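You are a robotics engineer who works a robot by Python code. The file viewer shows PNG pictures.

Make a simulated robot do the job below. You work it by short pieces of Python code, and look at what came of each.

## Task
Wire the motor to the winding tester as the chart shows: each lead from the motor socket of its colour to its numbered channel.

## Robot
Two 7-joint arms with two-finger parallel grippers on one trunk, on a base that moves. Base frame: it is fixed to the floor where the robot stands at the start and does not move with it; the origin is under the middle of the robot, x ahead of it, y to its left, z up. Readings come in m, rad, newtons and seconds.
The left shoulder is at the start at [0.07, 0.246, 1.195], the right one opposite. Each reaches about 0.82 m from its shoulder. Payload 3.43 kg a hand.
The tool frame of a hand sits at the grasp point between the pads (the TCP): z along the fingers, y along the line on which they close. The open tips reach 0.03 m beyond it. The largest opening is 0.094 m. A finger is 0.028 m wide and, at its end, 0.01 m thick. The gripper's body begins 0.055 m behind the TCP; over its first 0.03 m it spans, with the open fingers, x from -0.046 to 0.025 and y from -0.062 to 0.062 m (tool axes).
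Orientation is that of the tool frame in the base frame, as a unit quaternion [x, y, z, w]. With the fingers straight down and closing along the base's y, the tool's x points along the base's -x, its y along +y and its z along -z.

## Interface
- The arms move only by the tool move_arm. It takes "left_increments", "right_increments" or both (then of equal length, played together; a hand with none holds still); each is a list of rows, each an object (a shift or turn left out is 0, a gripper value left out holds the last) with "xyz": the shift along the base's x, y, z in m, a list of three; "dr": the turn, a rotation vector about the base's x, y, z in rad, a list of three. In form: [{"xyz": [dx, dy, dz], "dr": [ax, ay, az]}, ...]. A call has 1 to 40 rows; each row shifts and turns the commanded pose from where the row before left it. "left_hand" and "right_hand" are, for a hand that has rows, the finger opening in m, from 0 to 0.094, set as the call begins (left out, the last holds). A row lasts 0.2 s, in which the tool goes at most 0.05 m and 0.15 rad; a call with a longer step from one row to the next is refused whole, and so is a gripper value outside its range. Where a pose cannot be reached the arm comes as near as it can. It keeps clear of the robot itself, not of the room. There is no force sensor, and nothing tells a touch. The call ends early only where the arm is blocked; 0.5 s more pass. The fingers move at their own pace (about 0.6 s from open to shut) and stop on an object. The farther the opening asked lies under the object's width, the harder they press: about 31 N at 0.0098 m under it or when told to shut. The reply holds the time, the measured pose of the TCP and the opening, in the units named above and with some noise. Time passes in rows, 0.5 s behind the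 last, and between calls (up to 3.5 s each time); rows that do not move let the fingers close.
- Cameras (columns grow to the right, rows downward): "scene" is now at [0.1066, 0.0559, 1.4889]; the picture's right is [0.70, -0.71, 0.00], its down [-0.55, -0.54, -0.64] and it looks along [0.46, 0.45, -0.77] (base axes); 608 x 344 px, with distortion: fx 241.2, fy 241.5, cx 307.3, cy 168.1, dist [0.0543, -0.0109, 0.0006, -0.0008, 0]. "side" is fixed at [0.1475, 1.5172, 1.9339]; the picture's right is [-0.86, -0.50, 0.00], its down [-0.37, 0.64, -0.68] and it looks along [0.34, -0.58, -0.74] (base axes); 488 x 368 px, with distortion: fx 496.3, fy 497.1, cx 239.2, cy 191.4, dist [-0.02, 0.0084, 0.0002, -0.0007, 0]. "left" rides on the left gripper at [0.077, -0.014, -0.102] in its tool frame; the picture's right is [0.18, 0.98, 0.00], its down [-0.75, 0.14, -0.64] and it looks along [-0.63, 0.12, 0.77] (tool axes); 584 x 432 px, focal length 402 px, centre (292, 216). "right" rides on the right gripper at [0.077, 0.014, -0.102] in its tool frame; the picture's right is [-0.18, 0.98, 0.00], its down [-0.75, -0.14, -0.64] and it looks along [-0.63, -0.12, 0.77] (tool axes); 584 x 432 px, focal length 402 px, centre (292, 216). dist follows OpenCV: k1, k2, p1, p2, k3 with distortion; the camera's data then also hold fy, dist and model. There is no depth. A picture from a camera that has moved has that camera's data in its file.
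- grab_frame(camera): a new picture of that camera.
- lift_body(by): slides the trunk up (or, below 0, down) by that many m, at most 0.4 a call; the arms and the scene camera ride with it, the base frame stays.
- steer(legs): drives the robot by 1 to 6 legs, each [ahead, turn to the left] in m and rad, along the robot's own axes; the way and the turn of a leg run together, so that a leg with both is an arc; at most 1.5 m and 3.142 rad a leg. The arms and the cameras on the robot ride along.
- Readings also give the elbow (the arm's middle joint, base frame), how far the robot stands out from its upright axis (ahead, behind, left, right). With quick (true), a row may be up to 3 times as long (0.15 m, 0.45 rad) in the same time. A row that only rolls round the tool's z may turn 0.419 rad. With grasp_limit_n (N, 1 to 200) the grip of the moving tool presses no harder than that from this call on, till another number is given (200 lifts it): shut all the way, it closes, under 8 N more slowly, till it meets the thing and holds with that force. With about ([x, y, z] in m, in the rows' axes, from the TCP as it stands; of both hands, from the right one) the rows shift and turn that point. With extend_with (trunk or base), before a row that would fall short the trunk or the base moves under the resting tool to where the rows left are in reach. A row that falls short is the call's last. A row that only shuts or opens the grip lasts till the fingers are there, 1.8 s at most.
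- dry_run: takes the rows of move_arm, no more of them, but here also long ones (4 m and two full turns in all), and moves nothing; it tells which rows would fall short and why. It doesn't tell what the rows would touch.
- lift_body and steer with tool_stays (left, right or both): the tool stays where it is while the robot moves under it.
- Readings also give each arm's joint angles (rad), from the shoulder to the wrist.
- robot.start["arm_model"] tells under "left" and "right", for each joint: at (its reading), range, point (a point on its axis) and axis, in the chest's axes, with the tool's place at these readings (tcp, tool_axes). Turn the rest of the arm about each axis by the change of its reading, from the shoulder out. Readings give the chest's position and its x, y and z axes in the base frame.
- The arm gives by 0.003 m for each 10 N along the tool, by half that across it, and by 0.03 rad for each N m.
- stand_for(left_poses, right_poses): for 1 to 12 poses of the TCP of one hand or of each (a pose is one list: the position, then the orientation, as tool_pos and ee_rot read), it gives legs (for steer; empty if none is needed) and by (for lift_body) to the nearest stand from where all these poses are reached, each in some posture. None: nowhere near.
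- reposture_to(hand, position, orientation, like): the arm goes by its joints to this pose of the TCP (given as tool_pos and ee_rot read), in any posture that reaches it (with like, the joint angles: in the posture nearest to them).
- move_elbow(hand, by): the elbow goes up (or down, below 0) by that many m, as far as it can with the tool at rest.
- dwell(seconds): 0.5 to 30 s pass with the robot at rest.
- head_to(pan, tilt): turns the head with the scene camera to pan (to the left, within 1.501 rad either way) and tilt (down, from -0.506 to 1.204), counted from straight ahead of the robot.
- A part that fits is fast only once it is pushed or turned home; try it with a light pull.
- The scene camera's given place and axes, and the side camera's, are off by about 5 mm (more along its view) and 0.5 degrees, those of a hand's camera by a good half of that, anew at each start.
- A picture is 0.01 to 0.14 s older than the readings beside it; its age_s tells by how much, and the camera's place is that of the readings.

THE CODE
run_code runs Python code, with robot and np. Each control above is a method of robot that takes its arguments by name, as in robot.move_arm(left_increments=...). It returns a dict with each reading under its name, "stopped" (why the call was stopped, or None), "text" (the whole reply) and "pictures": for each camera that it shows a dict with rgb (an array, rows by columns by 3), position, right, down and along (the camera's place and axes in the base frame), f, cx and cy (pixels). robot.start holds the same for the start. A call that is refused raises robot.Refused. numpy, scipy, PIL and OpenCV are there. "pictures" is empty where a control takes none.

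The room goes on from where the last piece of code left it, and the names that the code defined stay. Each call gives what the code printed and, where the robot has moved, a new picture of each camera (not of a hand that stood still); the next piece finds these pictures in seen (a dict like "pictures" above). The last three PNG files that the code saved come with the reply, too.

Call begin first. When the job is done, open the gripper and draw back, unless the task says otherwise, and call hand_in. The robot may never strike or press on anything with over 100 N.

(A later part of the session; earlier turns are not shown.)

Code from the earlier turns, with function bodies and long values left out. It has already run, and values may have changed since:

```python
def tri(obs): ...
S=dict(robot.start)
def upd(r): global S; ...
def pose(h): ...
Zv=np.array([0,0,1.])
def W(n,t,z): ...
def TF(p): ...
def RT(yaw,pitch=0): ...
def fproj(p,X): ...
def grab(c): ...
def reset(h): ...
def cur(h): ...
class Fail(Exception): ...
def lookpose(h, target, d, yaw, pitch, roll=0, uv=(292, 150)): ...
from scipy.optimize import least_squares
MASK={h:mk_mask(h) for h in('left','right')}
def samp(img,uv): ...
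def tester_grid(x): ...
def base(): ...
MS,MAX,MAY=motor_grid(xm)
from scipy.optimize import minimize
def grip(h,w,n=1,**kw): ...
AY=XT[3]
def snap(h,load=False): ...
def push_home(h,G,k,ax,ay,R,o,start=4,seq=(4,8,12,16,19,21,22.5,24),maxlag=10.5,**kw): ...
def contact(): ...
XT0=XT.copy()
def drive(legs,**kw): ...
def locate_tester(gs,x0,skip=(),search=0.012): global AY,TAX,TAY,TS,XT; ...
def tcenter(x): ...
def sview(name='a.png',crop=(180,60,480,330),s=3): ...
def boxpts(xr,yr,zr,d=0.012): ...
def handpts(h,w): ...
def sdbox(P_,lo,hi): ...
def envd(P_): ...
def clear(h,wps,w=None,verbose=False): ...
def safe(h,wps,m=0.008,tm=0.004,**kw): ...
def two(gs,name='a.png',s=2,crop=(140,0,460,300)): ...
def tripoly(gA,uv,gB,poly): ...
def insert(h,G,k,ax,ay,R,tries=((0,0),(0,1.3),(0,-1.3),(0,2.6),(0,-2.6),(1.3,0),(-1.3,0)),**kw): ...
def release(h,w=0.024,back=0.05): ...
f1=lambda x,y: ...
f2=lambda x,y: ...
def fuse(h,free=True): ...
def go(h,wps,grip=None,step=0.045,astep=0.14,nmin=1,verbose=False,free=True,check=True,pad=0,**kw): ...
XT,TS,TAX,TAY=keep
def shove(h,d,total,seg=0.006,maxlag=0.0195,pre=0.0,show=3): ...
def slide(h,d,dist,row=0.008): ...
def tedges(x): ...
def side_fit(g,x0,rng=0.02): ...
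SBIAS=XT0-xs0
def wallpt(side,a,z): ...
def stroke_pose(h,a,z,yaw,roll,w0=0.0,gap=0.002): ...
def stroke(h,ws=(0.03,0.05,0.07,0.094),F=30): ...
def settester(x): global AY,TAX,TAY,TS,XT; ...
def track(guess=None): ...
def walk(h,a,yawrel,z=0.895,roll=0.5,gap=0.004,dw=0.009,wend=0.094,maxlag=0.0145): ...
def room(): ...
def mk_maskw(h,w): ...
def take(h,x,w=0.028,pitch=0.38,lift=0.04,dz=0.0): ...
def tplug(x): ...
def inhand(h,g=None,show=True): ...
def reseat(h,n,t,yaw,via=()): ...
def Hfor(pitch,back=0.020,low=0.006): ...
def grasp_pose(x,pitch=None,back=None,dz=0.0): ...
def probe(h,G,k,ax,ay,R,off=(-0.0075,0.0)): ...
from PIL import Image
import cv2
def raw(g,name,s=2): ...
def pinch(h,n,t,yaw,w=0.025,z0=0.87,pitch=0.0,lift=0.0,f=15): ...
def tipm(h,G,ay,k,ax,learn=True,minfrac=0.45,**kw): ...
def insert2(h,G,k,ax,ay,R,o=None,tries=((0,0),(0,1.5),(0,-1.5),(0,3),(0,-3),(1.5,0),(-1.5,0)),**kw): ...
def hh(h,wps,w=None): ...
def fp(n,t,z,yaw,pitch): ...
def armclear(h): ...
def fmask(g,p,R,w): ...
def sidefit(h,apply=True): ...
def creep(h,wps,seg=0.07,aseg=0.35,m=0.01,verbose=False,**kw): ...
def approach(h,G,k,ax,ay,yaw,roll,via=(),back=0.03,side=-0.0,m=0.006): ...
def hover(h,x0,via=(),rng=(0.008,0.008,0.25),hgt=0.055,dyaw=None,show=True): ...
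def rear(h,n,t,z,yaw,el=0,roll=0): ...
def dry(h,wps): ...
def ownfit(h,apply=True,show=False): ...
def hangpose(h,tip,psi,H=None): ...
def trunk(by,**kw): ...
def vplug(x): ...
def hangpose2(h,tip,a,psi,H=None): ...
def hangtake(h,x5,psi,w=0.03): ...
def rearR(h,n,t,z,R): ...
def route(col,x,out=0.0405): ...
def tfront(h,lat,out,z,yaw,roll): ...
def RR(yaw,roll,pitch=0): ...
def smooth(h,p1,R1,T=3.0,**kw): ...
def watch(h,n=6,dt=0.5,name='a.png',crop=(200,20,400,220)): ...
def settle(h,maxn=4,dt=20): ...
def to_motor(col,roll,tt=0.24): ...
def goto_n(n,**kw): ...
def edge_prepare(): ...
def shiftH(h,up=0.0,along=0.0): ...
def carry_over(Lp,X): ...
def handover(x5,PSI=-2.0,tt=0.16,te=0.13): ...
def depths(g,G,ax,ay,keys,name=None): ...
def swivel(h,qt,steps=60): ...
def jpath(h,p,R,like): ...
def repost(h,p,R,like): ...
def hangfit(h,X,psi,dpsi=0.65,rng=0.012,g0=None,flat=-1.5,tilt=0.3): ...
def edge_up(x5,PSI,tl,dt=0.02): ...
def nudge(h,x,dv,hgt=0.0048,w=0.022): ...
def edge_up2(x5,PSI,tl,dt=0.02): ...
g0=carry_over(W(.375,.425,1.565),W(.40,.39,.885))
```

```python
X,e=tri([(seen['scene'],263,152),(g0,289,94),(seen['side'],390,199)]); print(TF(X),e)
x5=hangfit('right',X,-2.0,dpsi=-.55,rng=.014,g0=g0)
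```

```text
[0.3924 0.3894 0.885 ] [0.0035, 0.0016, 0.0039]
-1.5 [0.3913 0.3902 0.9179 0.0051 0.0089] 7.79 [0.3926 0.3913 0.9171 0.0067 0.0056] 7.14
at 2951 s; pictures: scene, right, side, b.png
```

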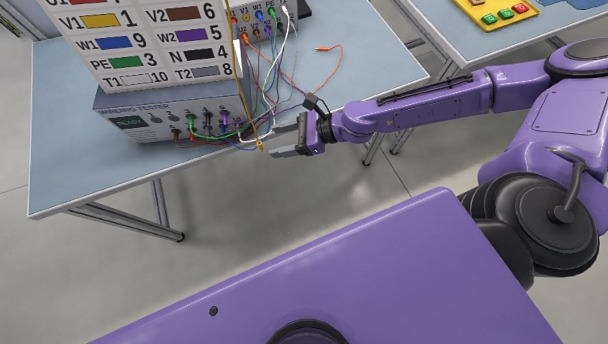

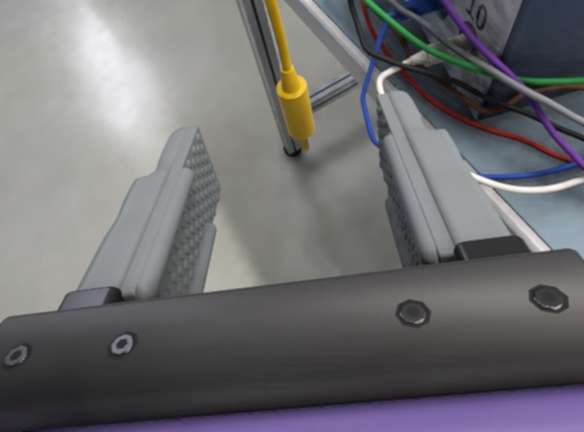

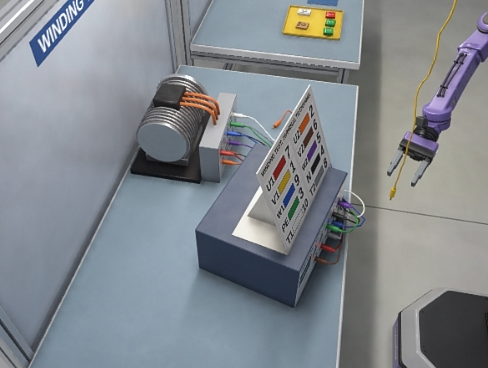

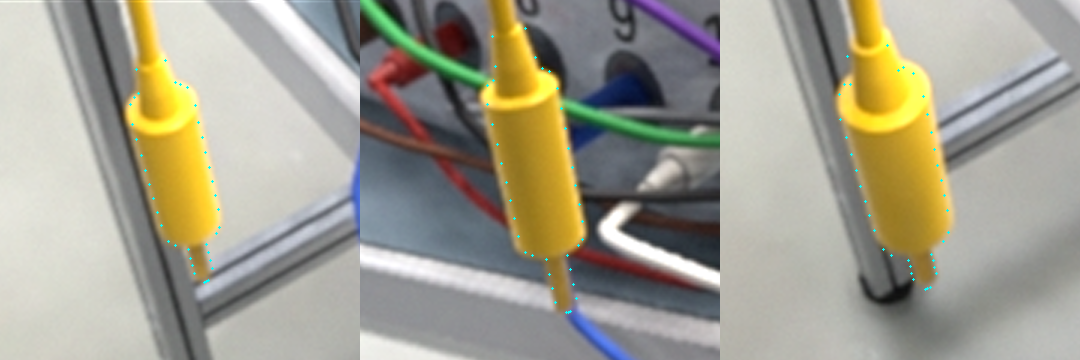

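```python
handover(x5,tt=0.16,te=0.13)
```

```text
width 0.0115 [-0.0305  0.0408  0.4402  0.      0.    ]
at 3003 s; pictures: scene, right, left, side, a.png
```

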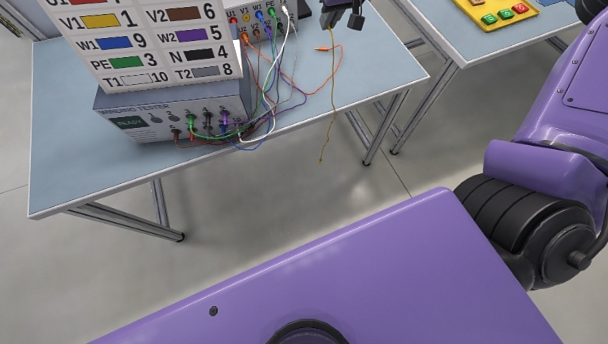

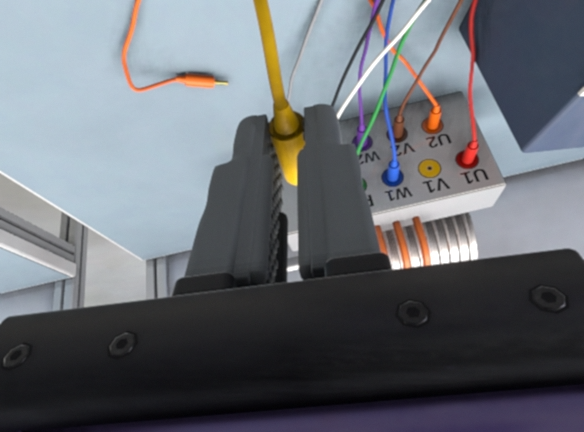

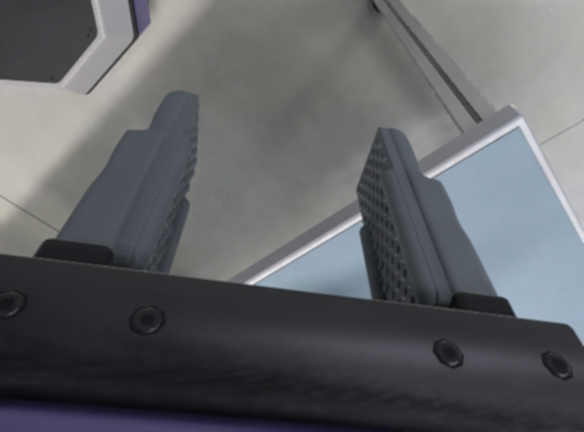

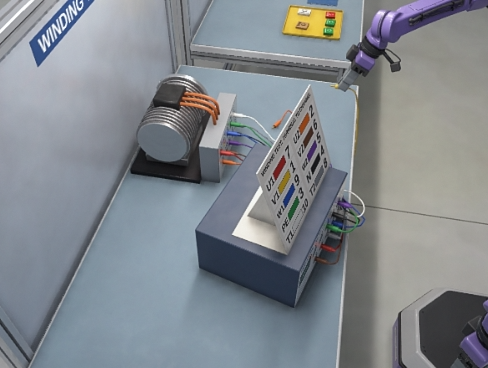

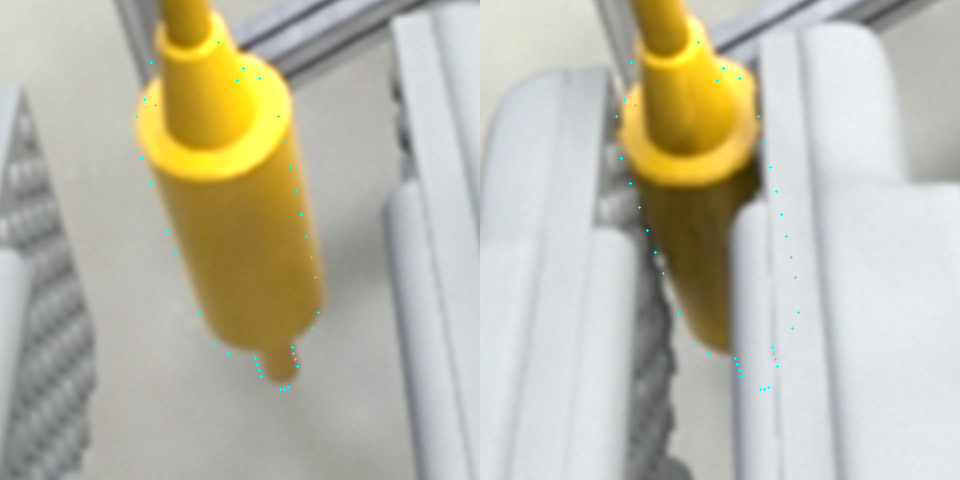

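```python
shiftH('right',-0.0005)
R,o=to_motor('yellow',0.55,tt=0.17); print(o)
```

```text
base (array([0.0517, 0.4236]), np.float64(-0.0037947631812114135), np.float64(1.1934))
base (array([0.2314, 0.4225]), np.float64(-0.003889590649538588), np.float64(1.193))
{} {} [0.792  0.1647 1.0643]
clear {'tester': 0.036, 'mbox': 0.004, 'motor': 0.027}
pnp ['black', 'purple', 'red'] [ 0.22 -0.29  0.33] [0.0011 0.0041 0.0002] rms 0.1
approach [-31.37   1.05   1.38] 3
[ 0.0016 -0.0006 -0.0014]
at 3018 s; pictures: scene, right, left, side
```

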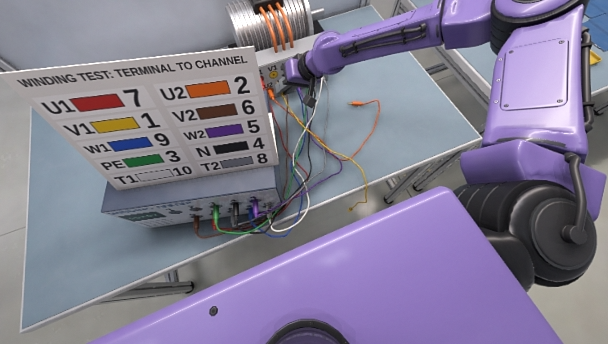

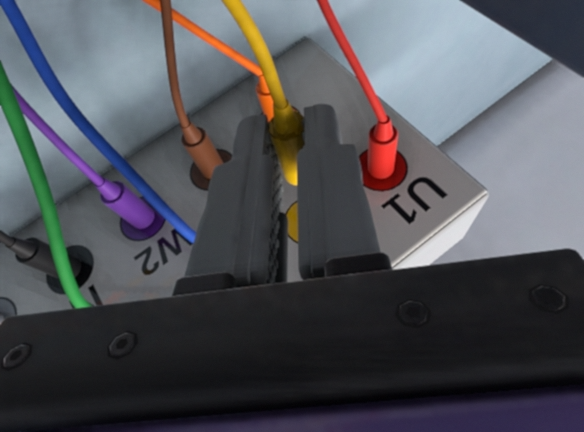

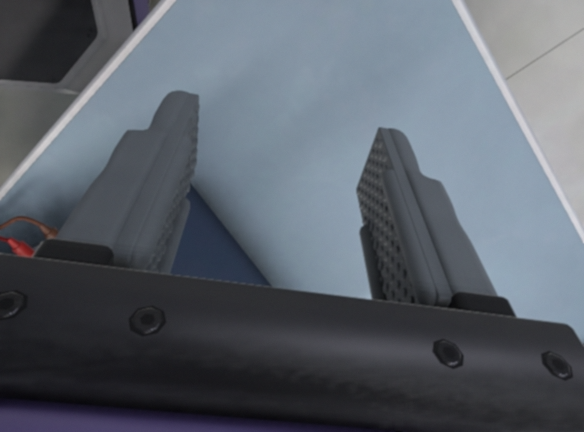

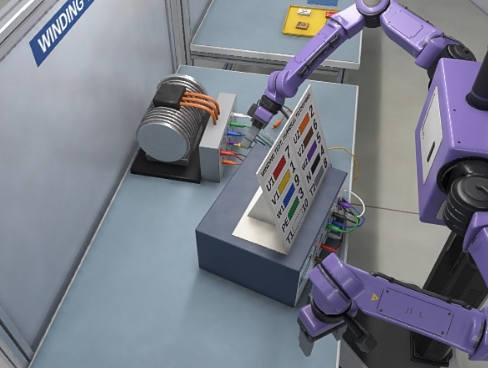

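```python
r=insert2('right',MS,'yellow',MAX,MAY,R,o=o); print(r)
```

```text
aligned? [-4.1  -1.3  -1.69] 4
 try 0 0 [ 4.55 -0.56  0.67] 4
  cmd 9 real [ 7.83 -0.61  0.68] 4 rot [ 0.005  0.005 -0.004] 0.0115
  cmd 13 real [ 9.32 -0.62  0.71] 4 rot [ 0.001  0.008 -0.001] 0.0115
  cmd 17 real [10.83 -0.43  0.53] 5 rot [ 0.     0.014 -0.002] 0.0115
  cmd 20 real [14.73 -0.45  0.61] 5 rot [-0.004  0.012  0.002] 0.0115
  cmd 22.5 real [14.87 -0.39  0.5 ] 5 rot [-0.006  0.015  0.006] 0.0115
 relaxed 14.96, light pull: depth [14.9  -0.54  0.64]
 seated yellow 14.87
True
at 3031 s; pictures: scene, right, side
```

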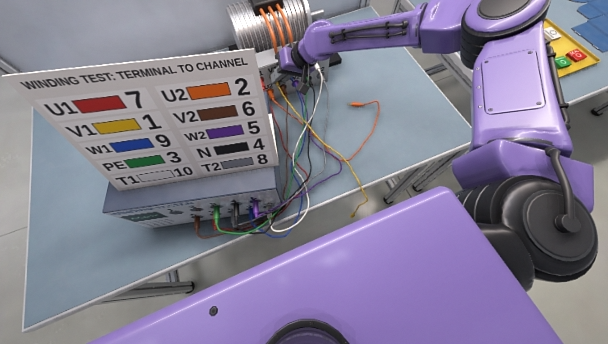

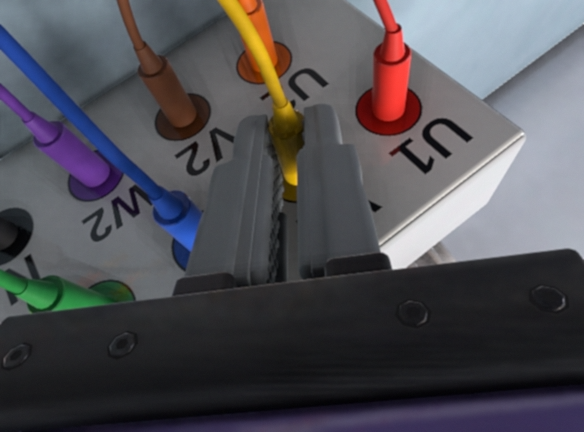

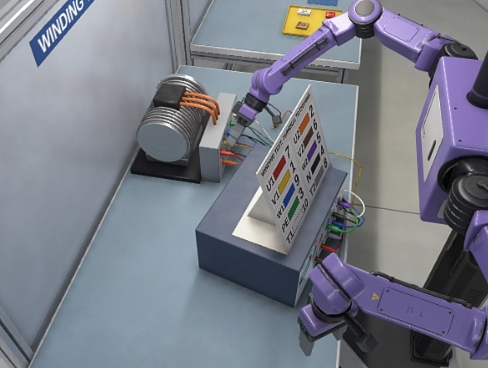

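```python
release('right',back=0.06)
g=snap('right'); Image.fromarray(g['rgb']).save('c.png')
p,R=lookpose('right',W(0.885,0.235,0.875),0.27,0.0,0.1,uv=(292,95)); print(TF(p),dry('right',[(p,R)]),clear('right',[(W(0.78,0.20,1.01),RT(0,0.3)),(p,R)],0.094))
creep('right',[(W(0.78,0.20,1.01),RT(0,0.3)),(p,R)],grip=0.094)
g=snap('right'); MASK_old=MASK['right']; MASK['right']=mk_maskw('right',0.094)
print(depths(g,MS,MAX,MAY,list(MS),'a.png')); MASK['right']=MASK_old
Image.fromarray(g['rgb'][0:260,80:520]).resize((1320,780),Image.BICUBIC).save('b.png')
```

```text
[0.8433 0.2411 1.0178] ok {}
({'grey': 16.4, 'black': 14.7, 'purple': 16.4, 'brown': 14.6, 'orange': 16.4, 'green': 16.1, 'blue': 16.3, 'yellow': 15.6}, 3)
at 3037 s; pictures: scene, right, side, c.png, a.png, b.png
```

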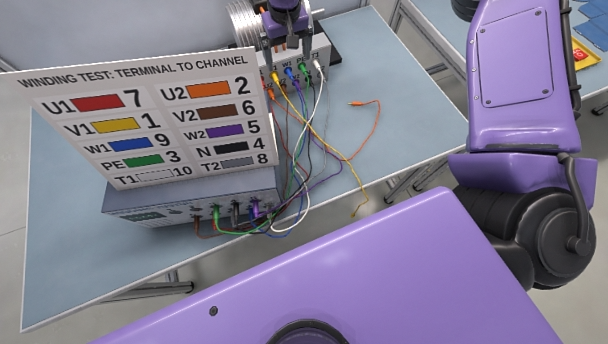

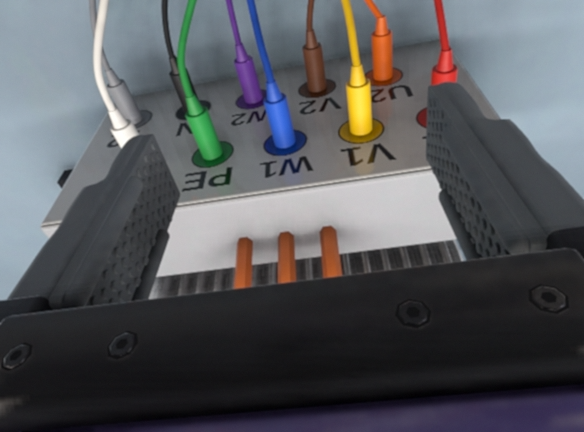

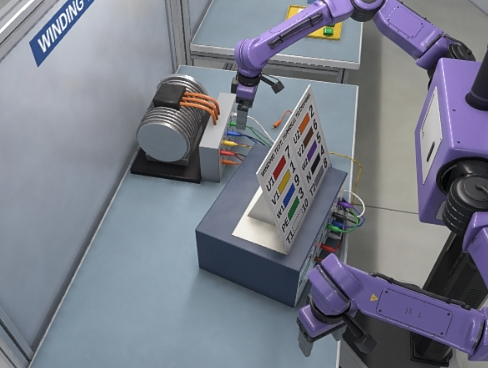

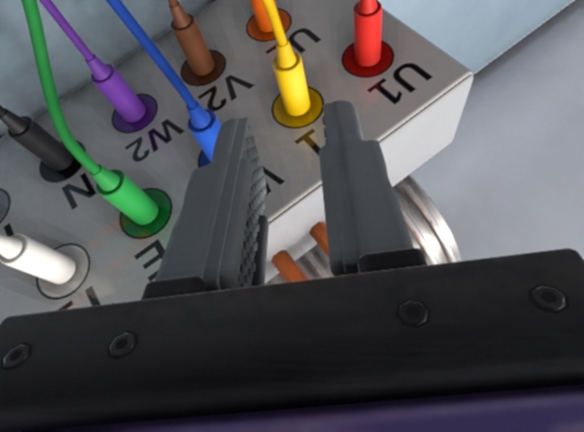

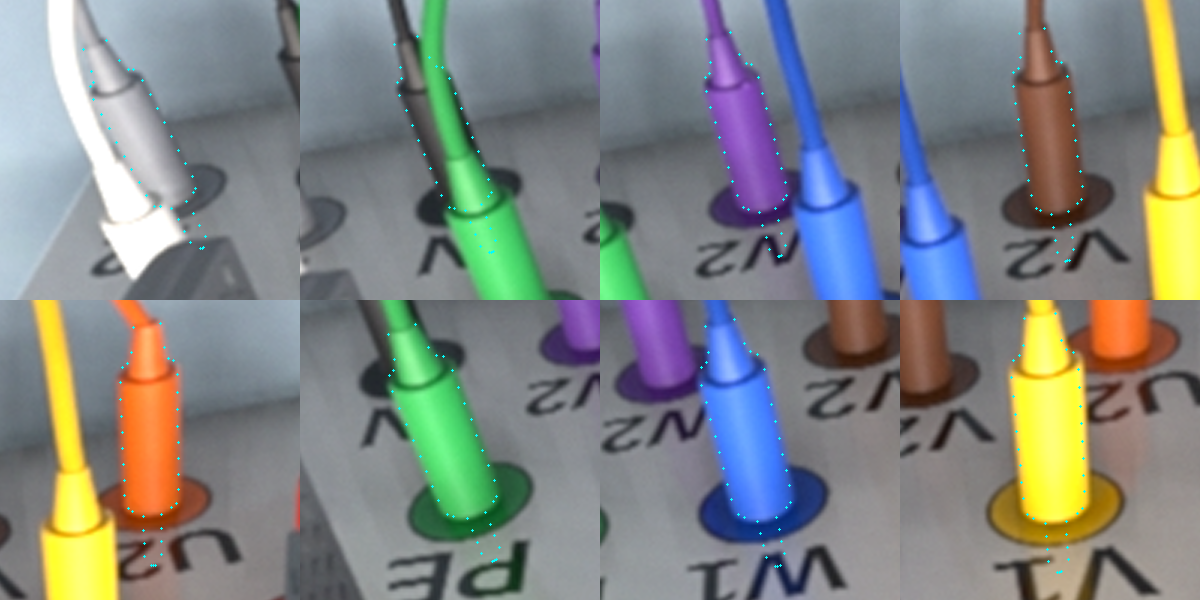

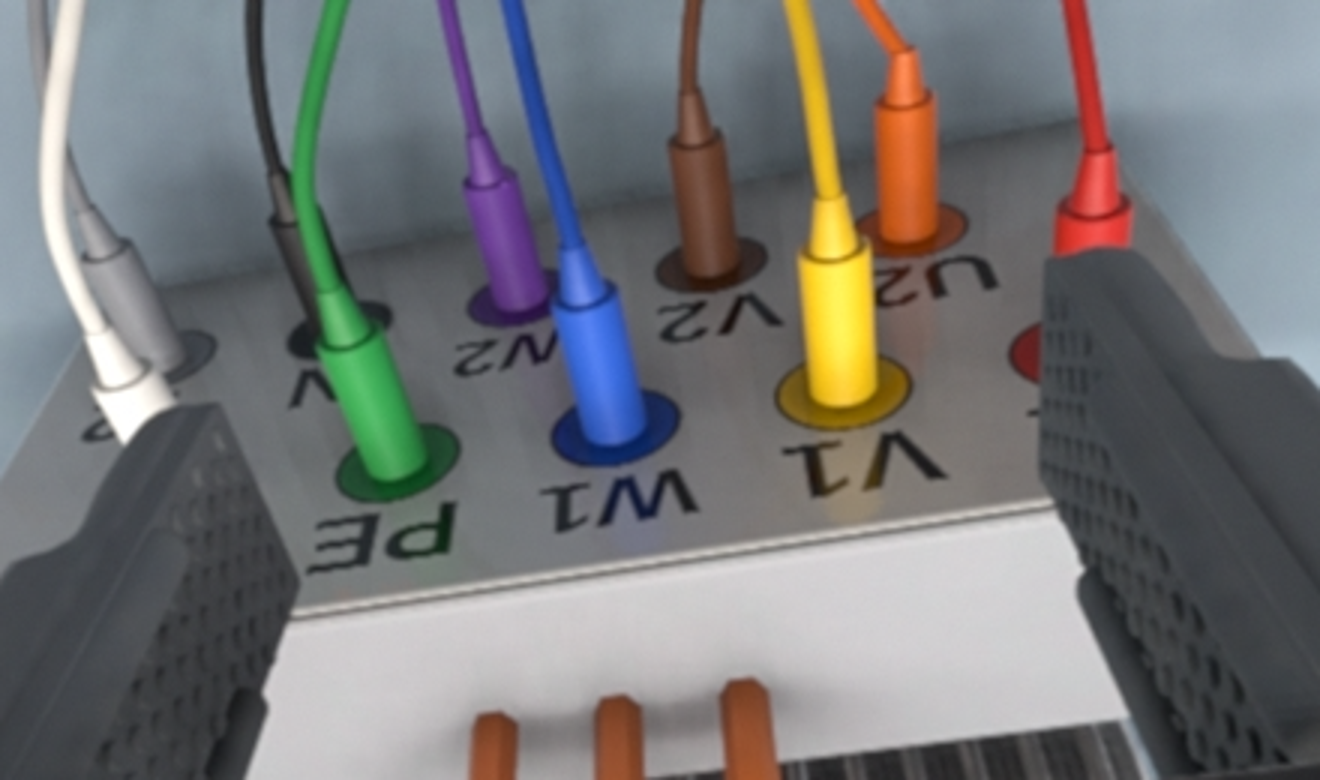

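```python
creep('right',[(W(0.74,0.12,1.06),RT(0,0.2)),(W(0.60,0.0,1.06),RT(-0.3,0.0))],seg=0.12,grip=0.06)
def Xof(dn,dt,yaw):
    x=np.array([0.574,0.2429,0.8455,yaw]); c=tcenter(x); x[:2]+=tcenter(XT0)+[dn,dt]-c; return x
print(tcenter(XT)-tcenter(XT0))
for dn,dt,yaw in [(0,0,-.024),(-.015,0,-.024),(-.015,.015,-.024),(-.015,.025,-.024),(-.015,.035,-.024),(-.005,.035,-.024),(-.01,.025,-.10),(-.01,.035,-.10),(-.01,.035,-.2),(-.01,.025,0.04),(-.01,.06,-.024),(-.01,.09,-.024),(-.01,.12,-.024),(-.01,.12,-.15),(-.01,.09,-.15),(-.01,.06,-.1),(-.01,.15,-.15),(-.01,.14,-.2)]:
    x=Xof(dn,dt,yaw); G,ax,ay=tester_grid(x); F=G[10]-0.036*ay-0.002*ax; K=F+0.284*ax
    print(dn,dt,yaw,{c[:3]:round(float(route(c,x)),3) for c in ('red','yellow','orange','brown','grey','green')},'K',np.round(TF(K)[:2],3))
```

```text
[-0.0109  0.15  ]
Traceback (most recent call last):
  File "code289", line 6, in <module>
    x=Xof(dn,dt,yaw); G,ax,ay=tester_grid(x); F=G[10]-0.036*ay-0.002*ax; K=F+0.284*ax
  File "code289", line 3, in Xof
    x=np.array([0.574,0.2429,0.8455,yaw]); c=tcenter(x); x[:2]+=tcenter(XT0)+[dn,dt]-c; return x
                                             ~~~~~~~^^^
  File "code53", line 19, in tcenter
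    G,ax,ay=tester_grid(x); return TF(G[10]+ax*0.1395+ay*0.1415)[:2]
            ~~~~~~~~~~~^^^
  File "code28", line 45, in tester_grid
    n,t,z,a,sp,dz,off=x
    ^^^^^^^^^^^^^^^^^
ValueError: not enough values to unpack (expected 7, got 4)
at 3043 s; pictures: scene, right, side
```

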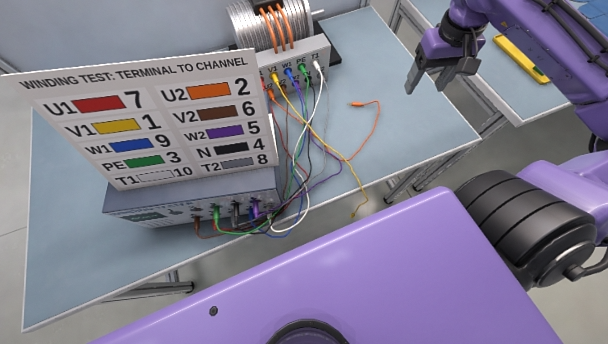

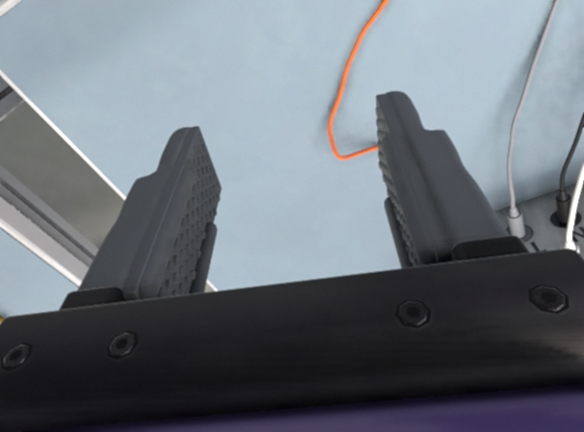

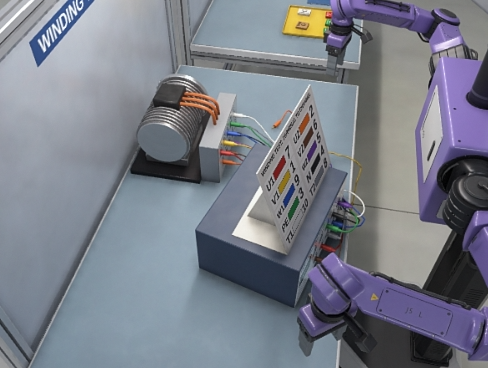

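```python
def Xof(dn,dt,yaw):
    x=np.array(XT0,float).copy(); x[3]=yaw; c=tcenter(x); x[:2]+=tcenter(XT0)+[dn,dt]-c; return x
def rinfo(x):
    G,ax,ay=tester_grid(x); F=G[10]-0.036*ay-0.002*ax; K=F+0.284*ax
    gap=min((MS[c]-0.0405*MAX-K)@ax for c in ('red','orange','yellow','brown') if (MS[c]-K)@ay>-0.01) if (MS['red']-K)@ay>-0.01 else 9
    return {c[:3]:round(float(route(c,x)),3) for c in ('red','yellow','orange','brown','grey','green')},'K',np.round(TF(K)[:2],3),'gap %.3f'%gap
for dn,dt,yaw in [(0,0,-.024),(-.015,0,-.024),(-.015,.015,-.024),(-.015,.025,-.024),(-.015,.035,-.024),(-.005,.035,-.024),(-.01,.025,-.10),(-.01,.035,-.10),(-.01,.035,-.2),(-.01,.025,0.04),(-.01,.06,-.024),(-.01,.09,-.024),(-.01,.12,-.024),(-.01,.12,-.15),(-.01,.09,-.15),(-.01,.06,-.1),(-.01,.15,-.15),(-.01,.14,-.2),(-.011,.15,-.2555),(-.01,.14,-.1)]:
    print(dn,dt,yaw,*rinfo(Xof(dn,dt,yaw)))
```

```text
0 0 -0.024 {'red': 0.585, 'yel': 0.604, 'ora': 0.585, 'bro': 0.559, 'gre': 0.446} K [0.855 0.2  ] gap 0.003
-0.015 0 -0.024 {'red': 0.587, 'yel': 0.607, 'ora': 0.587, 'bro': 0.562, 'gre': 0.461} K [0.84 0.2 ] gap 0.018
-0.015 0.015 -0.024 {'red': 0.572, 'yel': 0.593, 'ora': 0.573, 'bro': 0.549, 'gre': 0.463} K [0.84  0.215] gap 0.019
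-0.015 0.025 -0.024 {'red': 0.563, 'yel': 0.583, 'ora': 0.563, 'bro': 0.541, 'gre': 0.464} K [0.84  0.225] gap 0.019
-0.015 0.035 -0.024 {'red': 0.553, 'yel': 0.574, 'ora': 0.554, 'bro': 0.534, 'gre': 0.466} K [0.84  0.235] gap 0.019
-0.005 0.035 -0.024 {'red': 0.551, 'yel': 0.571, 'ora': 0.551, 'bro': 0.527, 'gre': 0.456} K [0.85  0.235] gap 0.009
-0.01 0.025 -0.1 {'red': 0.575, 'yel': 0.596, 'ora': 0.575, 'bro': 0.554, 'gre': 0.474} K [0.831 0.215] gap 0.020
-0.01 0.035 -0.1 {'red': 0.565, 'yel': 0.588, 'ora': 0.566, 'bro': 0.547, 'gre': 0.476} K [0.831 0.225] gap 0.021
-0.01 0.035 -0.2 {'red': 0.583, 'yel': 0.608, 'ora': 0.585, 'bro': 0.57, 'gre': 0.495} K [0.811 0.214] gap 0.028
-0.01 0.025 0.04 {'red': 0.551, 'yel': 0.57, 'ora': 0.551, 'bro': 0.525, 'gre': 0.447} K [0.856 0.234] gap 0.005
-0.01 0.06 -0.024 {'red': 0.528, 'yel': 0.551, 'ora': 0.529, 'bro': 0.524, 'gre': 0.467} K [0.845 0.26 ] gap 0.015
-0.01 0.09 -0.024 {'red': 0.5, 'yel': 0.547, 'ora': 0.506, 'bro': 0.527, 'gre': 0.477} K [0.845 0.29 ] gap 0.015
-0.01 0.12 -0.024 {'red': 0.482, 'yel': 0.551, 'ora': 0.506, 'bro': 0.533, 'gre': 0.489} K [0.845 0.32 ] gap 0.016
-0.01 0.12 -0.15 {'red': 0.509, 'yel': 0.575, 'ora': 0.529, 'bro': 0.558, 'gre': 0.516} K [0.821 0.304] gap 0.037
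-0.01 0.09 -0.15 {'red': 0.527, 'yel': 0.57, 'ora': 0.534, 'bro': 0.55, 'gre': 0.503} K [0.821 0.274] gap 0.033
-0.01 0.06 -0.1 {'red': 0.542, 'yel': 0.569, 'ora': 0.544, 'bro': 0.537, 'gre': 0.483} K [0.831 0.25 ] gap 0.023
-0.01 0.15 -0.15 {'red': 0.507, 'yel': 0.583, 'ora': 0.535, 'bro': 0.568, 'gre': 0.53} K [0.821 0.334] gap 0.042
-0.01 0.14 -0.2 {'red': 0.516, 'yel': 0.589, 'ora': 0.541, 'bro': 0.574, 'gre': 0.536} K [0.811 0.319] gap 0.049
-0.011 0.15 -0.2555 {'red': 0.528, 'yel': 0.604, 'ora': 0.555, 'bro': 0.59, 'gre': 0.554} K [0.799 0.323] gap 0.061
-0.01 0.14 -0.1 {'red': 0.497, 'yel': 0.57, 'ora': 0.523, 'bro': 0.554, 'gre': 0.514} K [0.831 0.33 ] gap 0.031
at 3043 s; pictures: none, as the robot has not moved
```

```python
track()
print(np.round(S['left_joint angles'],2),TF(pose('left')[0]),TF(np.array(S['left_elbow'])))
for a,yr,roll in [(.028,-.7,.55),(.028,-.4,.55),(.028,0,.55),(.14,0,.55),(.255,.7,.55),(.255,.4,.55),(.255,0,.55)]:
    p,R=stroke_pose('left',a,.895,AY+yr,roll,gap=.004); wp=[(p+0.05*TAY+0.03*Zv,R),(p,R)]
    print(a,yr,dry('left',wp)[:80],clear('left',wp,0.0),np.round(TF(p),3))
```

```text
tester centre shift [-13.2 149.6] yaw -0.268 score 8.31
[ 1.53  1.93  1.74  2.08 -0.8  -2.07 -0.05] [0.5611 0.9298 1.0504] [0.2273 0.9512 1.2017]
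0.028 -0.7 ok {'tester': 0.002, 'chart': 0.005} [0.656 0.757 0.915]
0.028 -0.4 ok {'tester': 0.002, 'chart': 0.01} [0.648 0.76  0.915]
0.028 0 ok {'tester': 0.003, 'chart': 0.015} [0.663 0.753 0.915]
0.14 0 ok {'tester': 0.002} [0.771 0.723 0.915]
0.255 0.7 ok {'tester': 0.002} [0.864 0.7   0.915]
0.255 0.4 ok {'tester': 0.002} [0.872 0.698 0.915]
0.255 0 left hand would fall short: row 1, 2 (row 1: the arm is stretched; short by 0.02 {'tester': 0.002, 'arm-chart': -0.028} [0.881 0.693 0.915]
at 3043 s; pictures: scene, side
```

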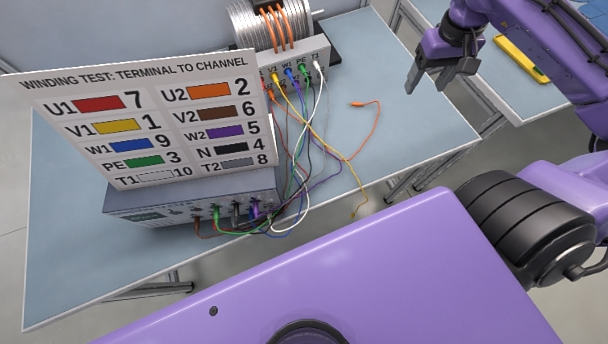

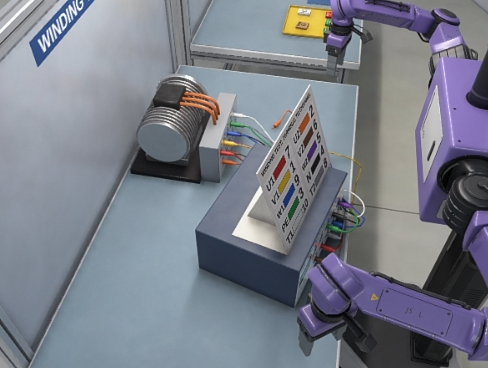

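```python
def sclear(a,yr,roll,z):
    p,R=stroke_pose('left',a,z,AY+yr,roll,gap=.004); out={}
    for w in (0.0,):
        P_=p+R.apply(handpts('left',w)); e=envd(P_); out.update(chart=round(float(e['chart'].min()),3))
        body=P_[handpts('left',w)[:,2]<-0.05]; out['body']=round(float(envd(body)['tester'].min()),3)
    P_=p+R.apply(handpts('left',0.094)); out['table']=round(float(envd(P_)['table'].min()),3)
    return out,dry('left',[(p+0.05*TAY+0.03*Zv,R),(p,R)])[:60]
for a,yr,roll,z in [(.028,-.7,.65,.88),(.028,-.7,.7,.87),(.028,-.5,.65,.88),(.028,-.5,.7,.88),(.02,-.5,.65,.88),(.028,-.3,.65,.88),(.028,-.7,.6,.86),(.255,.6,.55,.89),(.255,.6,.65,.88)]:
    print(a,yr,roll,z,*sclear(a,yr,roll,z))
```

```text
0.028 -0.7 0.65 0.88 {'chart': 0.015, 'body': 0.012, 'table': 0.039} ok
0.028 -0.7 0.7 0.87 {'chart': 0.022, 'body': 0.015, 'table': 0.026} ok
0.028 -0.5 0.65 0.88 {'chart': 0.018, 'body': 0.016, 'table': 0.039} ok
0.028 -0.5 0.7 0.88 {'chart': 0.022, 'body': 0.02, 'table': 0.036} ok
0.02 -0.5 0.65 0.88 {'chart': 0.016, 'body': 0.016, 'table': 0.039} ok
0.028 -0.3 0.65 0.88 {'chart': 0.02, 'body': 0.02, 'table': 0.039} ok
0.028 -0.7 0.6 0.86 {'chart': 0.019, 'body': 0.008, 'table': 0.022} ok
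0.255 0.6 0.55 0.89 {'chart': 0.059, 'body': 0.013, 'table': 0.055} ok
0.255 0.6 0.65 0.88 {'chart': 0.069, 'body': 0.014, 'table': 0.039} ok
at 3043 s; pictures: scene, side
```

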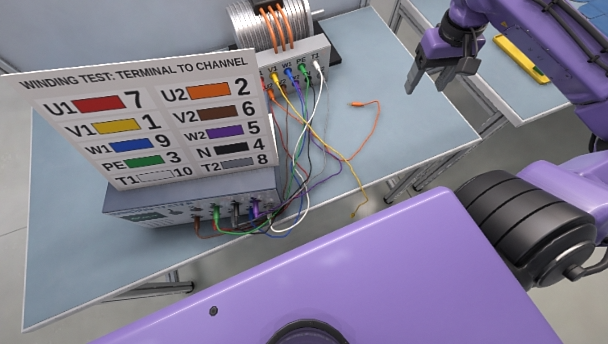

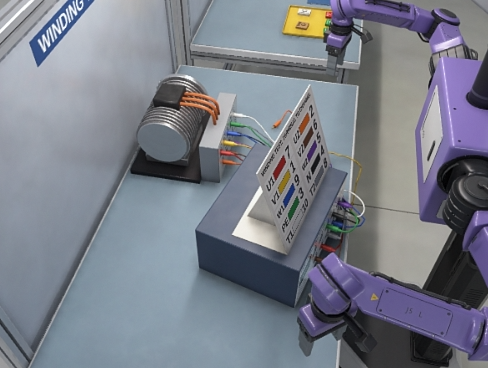

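```python
x=np.array(XT0); x[:4]=[0.5353,0.4293,0.8455,-0.2555]; XT_before=x.copy(); settester(x)
p,R=stroke_pose('left',.028,.885,AY-.55,.65,gap=.004)
creep('left',[(p+0.09*TAY+0.06*Zv,R),(p+0.02*TAY,R)],grip=0.0,step=0.03)
print(np.round(S['left_joint angles'],2),TF(np.array(S['left_elbow'])),armclear('left'))
xs,s1=side_fit(grab('side'),XT-SBIAS,0.015); print(xs[:4]+SBIAS[:4],XT[:4],s1,SBIAS)
```

```text
[ 1.24  1.21  1.61  1.5  -0.46 -1.98  0.09] [0.4268 0.9278 1.15  ] {}
[ 0.5407  0.422   0.8455 -0.2255] [ 0.5353  0.4293  0.8455 -0.2555] 6.794339656829834 [-0.0038 -0.0006  0.     -0.0019  0.      0.      0.    ]
at 3048 s; pictures: scene, left, side
```

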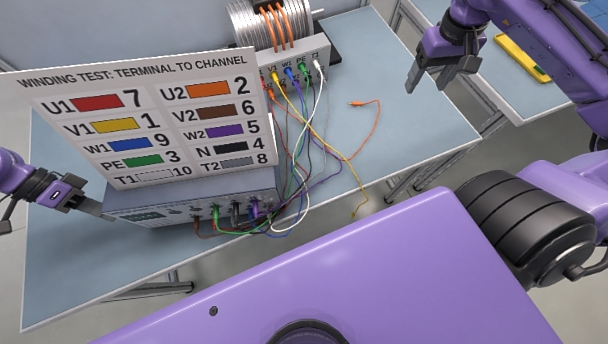

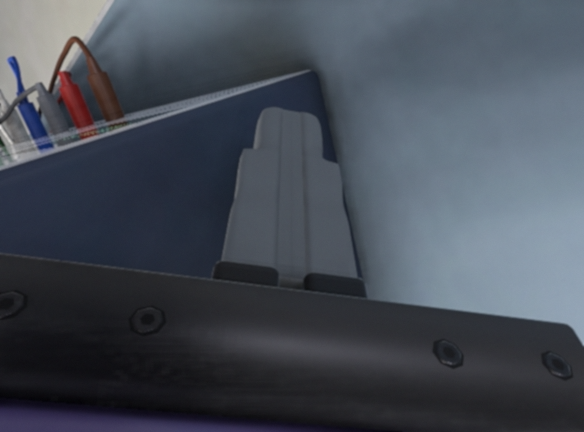

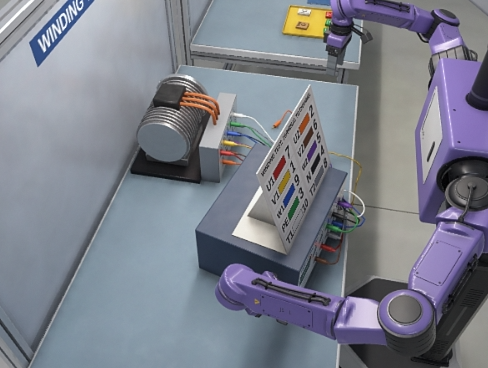

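```python
def chart_pts(x):
    G,ax,ay=tester_grid(x); O=G[10].copy(); O[2]=0
    l,h=np.meshgrid(np.linspace(-0.02,0.31,110),np.linspace(0.012,0.245,78)); l=l.ravel()[:,None]; h=h.ravel()[:,None]
    return O+ax*(0.035+h*np.sin(0.33))+ay*l+Zv*(0.97+h*np.cos(0.33))
def blurs(g): return {s:cv2.GaussianBlur(g['rgb'].astype(np.float32),(0,0),s) for s in(4,2,0.9)}
def nrm(v): return (v-v.mean(0))/v.std()
CT={}
def chart_ref():
    for c in('scene','side'):
        g=grab(c); B=blurs(g); uv=fproj(g,chart_pts(XT)); CT[c]={s:samp(B[s],uv) for s in B}
    CT['x']=XT.copy()
def ctrack(show=False,set_=True):
    gs={c:grab(c) for c in('scene','side')}; Bs={c:blurs(g) for c,g in gs.items()}; c0=tcenter(XT)-tcenter(XT0); y=np.r_[c0,XT[3]]
    def res(y,s):
        P_=chart_pts(Xof(*y)); out=[]
        for c,g in gs.items():
            uv=fproj(g,P_); H_,W_=g['rgb'].shape[:2]; ok=(uv[:,0]>1)&(uv[:,0]<W_-2)&(uv[:,1]>1)&(uv[:,1]<H_-2)
            v=samp(Bs[c][s],np.clip(uv,0,[W_-2,H_-2])); t_=CT[c][s]; r=((v-v[ok].mean(0))/v[ok].std()-(t_-t_[ok].mean(0))/t_[ok].std())*ok[:,None]; out.append(r.ravel())
        return np.concatenate(out)
    for s in(4,2,0.9):
        r=least_squares(lambda d:res(y+d*[1,1,5]-0.01*np.array([1,1,5]),s),np.full(3,0.01),diff_step=0.02,loss='cauchy',f_scale=0.5,max_nfev=25); y=y+(r.x-0.01)*[1,1,5]
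    x=Xof(*y); print('centre shift',np.round(y[:2]*1000,1),'yaw %.3f'%y[2],'rms %.2f'%np.sqrt(np.mean(r.fun**2)),rinfo(x)[0],rinfo(x)[3])
    if set_: settester(x)
    if show:
        ims=[]
        for c,g in gs.items(): ims.append(cv2.resize(samp(g['rgb'].astype(np.float32),fproj(g,chart_pts(x))).reshape(78,110,3)[::-1,::-1].clip(0,255).astype(np.uint8),(440,312)))
        Image.fromarray(np.hstack(ims)).save('a.png')
    return y
chart_ref(); settester(Xof(-0.005,0.14,-0.22)); y=ctrack(show=True); print(tcenter(XT_before)-tcenter(XT0))
```

```text
centre shift [-10.9 150. ] yaw -0.255 rms 0.01 {'red': 0.528, 'yel': 0.604, 'ora': 0.555, 'bro': 0.589, 'gre': 0.554} gap 0.061
[-0.0109  0.15  ]
at 3048 s; pictures: a.png
```

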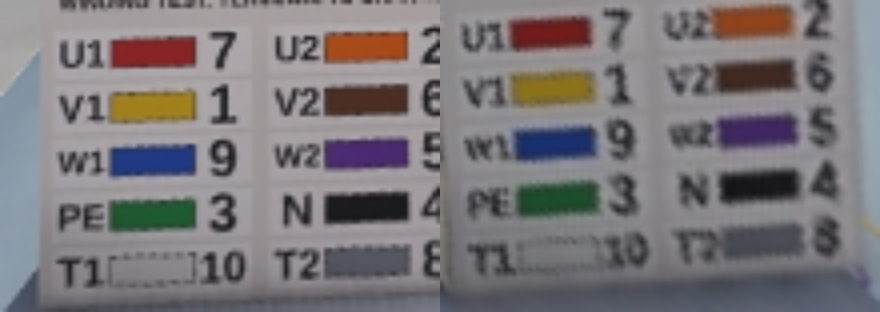

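```python
CP=[0.035,0.33,0.0,-0.02,0.31,0.012,0.245]
def chart_pts(x,cp=None):
    cp=CP if cp is None else cp
    G,ax,ay=tester_grid(x); O=G[10].copy(); O[2]=0
    l,h=np.meshgrid(np.linspace(cp[3],cp[4],110),np.linspace(cp[5],cp[6],78)); l=l.ravel()[:,None]; h=h.ravel()[:,None]
    return O+ax*(cp[0]+h*np.sin(cp[1])+cp[2]*(l-0.14))+ay*l+Zv*(0.97+h*np.cos(cp[1]))
gs={c:grab(c) for c in('scene','side')}; Bs={c:blurs(g) for c,g in gs.items()}
def cs(a,b,c,s):
    P_=chart_pts(XT,[a,b,c,0.02,0.27,0.04,0.22]); v=[nrm(samp(Bs[k][s],fproj(gs[k],P_))) for k in gs]; return (v[0]*v[1]).mean()
best=max((cs(a,b,0,2),a,b) for a in np.arange(0,0.09,0.004) for b in np.arange(0.1,0.5,0.03)); print(best)
r=minimize(lambda y:-cs(*y,0.9),[best[1],best[2],0],method='Nelder-Mead',options={'initial_simplex':np.array([best[1],best[2],0])+np.vstack([np.zeros(3),np.diag([.003,.02,.02])])}); print(r.x,r.fun)
ims=[cv2.resize(samp(g['rgb'].astype(np.float32),fproj(g,chart_pts(XT,[*r.x,-0.07,0.35,-0.02,0.30]))).reshape(78,110,3)[::-1,::-1].clip(0,255).astype(np.uint8),(550,390)) for g in gs.values()]
Image.fromarray(np.hstack(ims)).save('a.png')
```

```text
(np.float32(0.8221789), np.float64(0.052000000000000005), np.float64(0.33999999999999997))
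[ 0.0497  0.3518 -0.0425] -0.8313679099082947
at 3048 s; pictures: a.png
```

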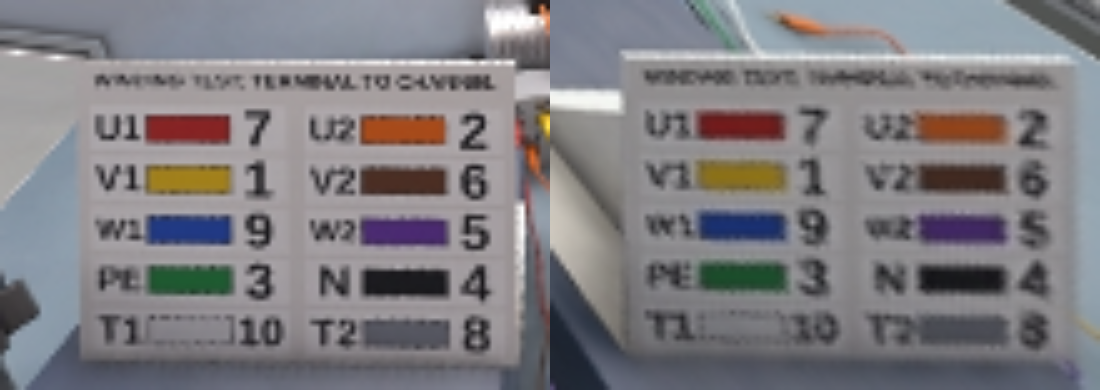

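```python
CP=[*r.x,-0.043,0.285,0.012,0.246]
chart_ref()
st=robot.start['pictures']; print(st.keys())
gs0={c:st[c] for c in('scene','side')}; Bs0={c:blurs(g) for c,g in gs0.items()}
def res0(y,s):
    P_=chart_pts(Xof(*y)); out=[]
    for c,g in gs0.items():
        uv=fproj(g,P_); H_,W_=g['rgb'].shape[:2]; ok=(uv[:,0]>1)&(uv[:,0]<W_-2)&(uv[:,1]>1)&(uv[:,1]<H_-2)
        v=samp(Bs0[c][s],np.clip(uv,0,[W_-2,H_-2])); t_=CT[c][s]; out.append((((v-v[ok].mean(0))/v[ok].std()-(t_-t_[ok].mean(0))/t_[ok].std())*ok[:,None]).ravel())
    return np.concatenate(out)
y=np.array([0,0,XT0[3]])
for s in(4,2,0.9):
    r_=least_squares(lambda d:res0(y+(d-0.01)*[1,1,5],s),np.full(3,0.01),diff_step=0.02,loss='cauchy',f_scale=0.5,max_nfev=40); y=y+(r_.x-0.01)*[1,1,5]; print(s,y,np.sqrt(np.mean(r_.fun**2)))
ims=[cv2.resize(samp(g['rgb'].astype(np.float32),np.clip(fproj(g,chart_pts(Xof(*y))),0,[g['rgb'].shape[1]-2,g['rgb'].shape[0]-2])).reshape(78,110,3)[::-1,::-1].clip(0,255).astype(np.uint8),(440,312)) for g in gs0.values()]
Image.fromarray(np.hstack(ims)).save('a.png')
Image.fromarray(gs0['side']['rgb']).save('b.png'); Image.fromarray(gs0['scene']['rgb']).save('c.png')
```

```text
dict_keys(['scene', 'right', 'left', 'side'])
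4 [-0.0151  0.0205 -0.0561] 0.9735351
2 [-0.0138  0.0178 -0.059 ] 0.9143078
0.9 [-0.0136  0.0177 -0.0572] 0.8587922
at 3048 s; pictures: a.png, b.png, c.png
```

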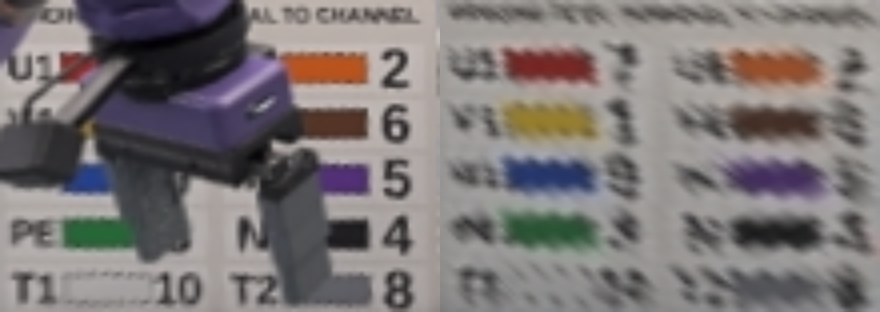

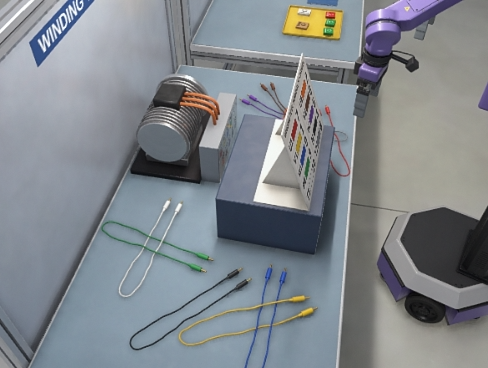

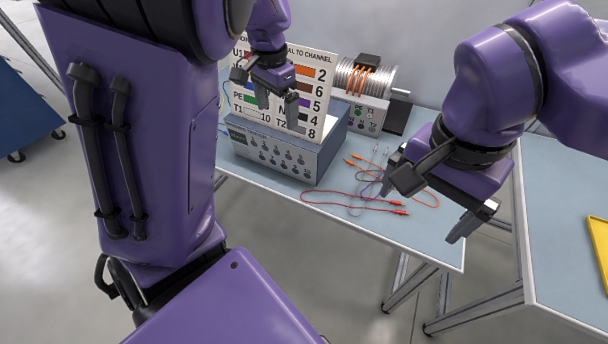

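```python
_envd_old=envd
def envd(P_):
    d=_envd_old(P_); L=np.stack([(P_-TS[10])@TAX,(P_-TS[10])@TAY,P_[:,2]],1)
    c,s_=np.cos(0.35),np.sin(0.35); u=L[:,0]-0.0497+0.0425*(L[:,1]-0.14); v=L[:,2]-0.97
    d['chart']=np.minimum(sdbox(np.stack([u*c-v*s_,L[:,1],u*s_+v*c],1),(-.008,-.052,0),(.008,.297,.26)),sdbox(L,(.05,.0,.97),(.19,.27,1.09)))
    return d
def walk2(a,yawrel,z=0.885,roll=0.65,gap=0.004,dw=0.009,wend=0.094,maxlag=0.0145):
    h='left'
    if S[h+'_grip_width']>0.005: grip(h,0.0,2)
    p,R=stroke_pose(h,a,z,AY+yawrel,roll,gap=gap)
    far=np.linalg.norm(p-cur(h)[0])>0.05 or (R*cur(h)[1].inv()).magnitude()>0.25
    if far:
        creep(h,[(cur(h)[0]+0.025*TAY,None),(p+0.035*TAY,R)],seg=0.1,aseg=0.5,m=0.004,step=0.03)
    cl=clear(h,[(p,R)]); 
    if any(v<0.008 for k,v in cl.items() if k!='tester'): raise Fail(str(cl))
    go(h,[(p,R)],step=0.015,pad=1,free=False)
    lags=[]
    for w in np.arange(0.013,wend+1e-6,dw):
        r=upd(robot.move_arm(**{h+'_increments':[{'xyz':[0,0,0]}],h+'_hand':float(min(w,0.094))}))
        lag=np.linalg.norm(pose(h)[0]-cur(h)[0]); lags.append(round(lag*1000))
        if r['stopped']: print(r['stopped']); reset(h); break
        if lag>maxlag: break
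    print('lags',lags,'w',S[h+'_grip_width'],end=' ')
    grip(h,0.0,2); return ctrack()
y=walk2(.028,-.55)
```

```text
lags [7, 10, 10, 12, 12, 14, 14, 14, 14, 13] w 0.09 centre shift [-16.6 140.7] yaw -0.197 rms 0.12 {'red': 0.522, 'yel': 0.595, 'ora': 0.547, 'bro': 0.58, 'gre': 0.542} gap 0.055
at 3063 s; pictures: scene, left, side
```

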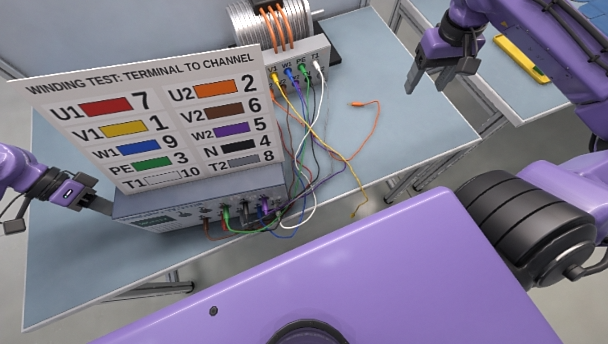

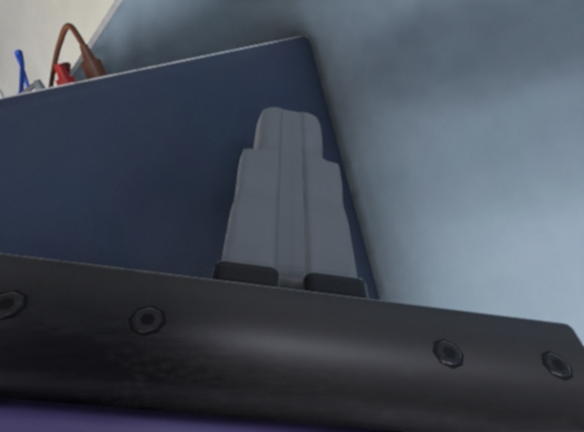

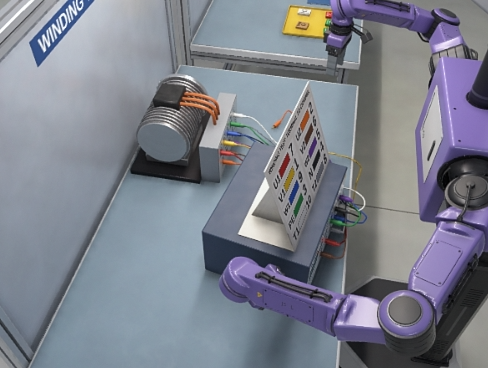

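```python
y=walk2(.028,-.5,gap=0.006)
y=walk2(.255,.6,roll=.6,z=.89,gap=0.006)
print(np.round(S['left_joint angles'],2),armclear('left'))
```

```text
lags [3, 6, 8, 11, 12, 13, 16] w 0.0627 centre shift [-18.7 137.7] yaw -0.176 rms 0.12 {'red': 0.519, 'yel': 0.592, 'ora': 0.545, 'bro': 0.577, 'gre': 0.537} gap 0.053
lags [5, 8, 9, 14, 15] w 0.0452 centre shift [-17.8 137. ] yaw -0.181 rms 0.13 {'red': 0.52, 'yel': 0.592, 'ora': 0.545, 'bro': 0.576, 'gre': 0.537} gap 0.053
[ 1.31  0.97  1.6   1.31 -0.85 -1.13  0.88] {}
at 3082 s; pictures: scene, left, side
```

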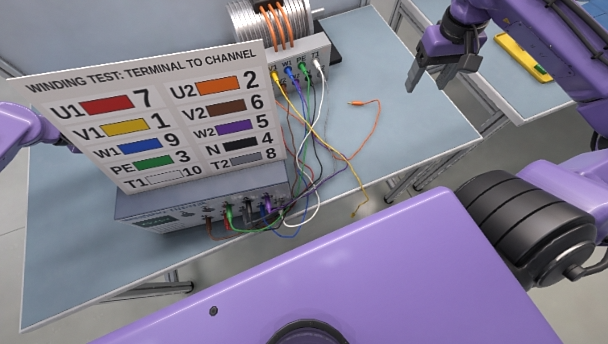

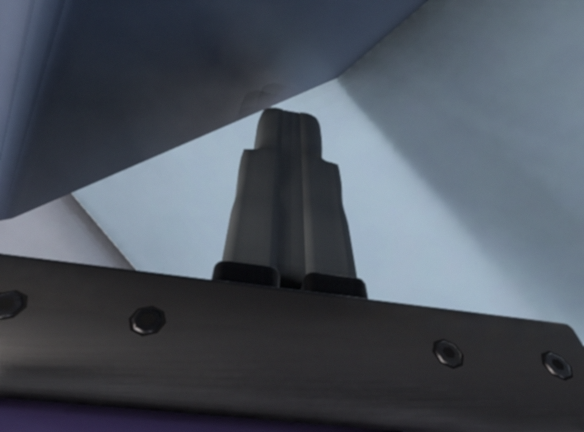

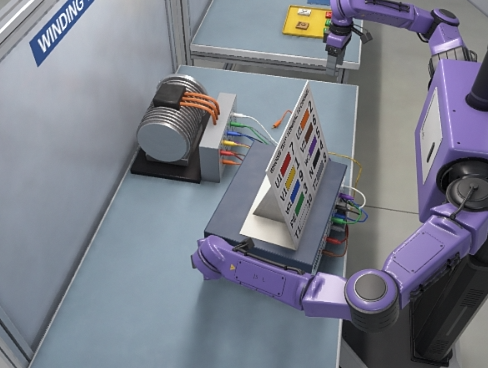

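```python
y=walk2(.255,.65,roll=.6,z=.89,gap=0.005,maxlag=0.019)
```

```text
lags [4, 7, 11, 14, 14, 14, 17, 16, 15, 16] w 0.09 centre shift [-12.  129.6] yaw -0.222 rms 0.11 {'red': 0.524, 'yel': 0.593, 'ora': 0.545, 'bro': 0.577, 'gre': 0.538} gap 0.052
at 3092 s; pictures: scene, left, side
```

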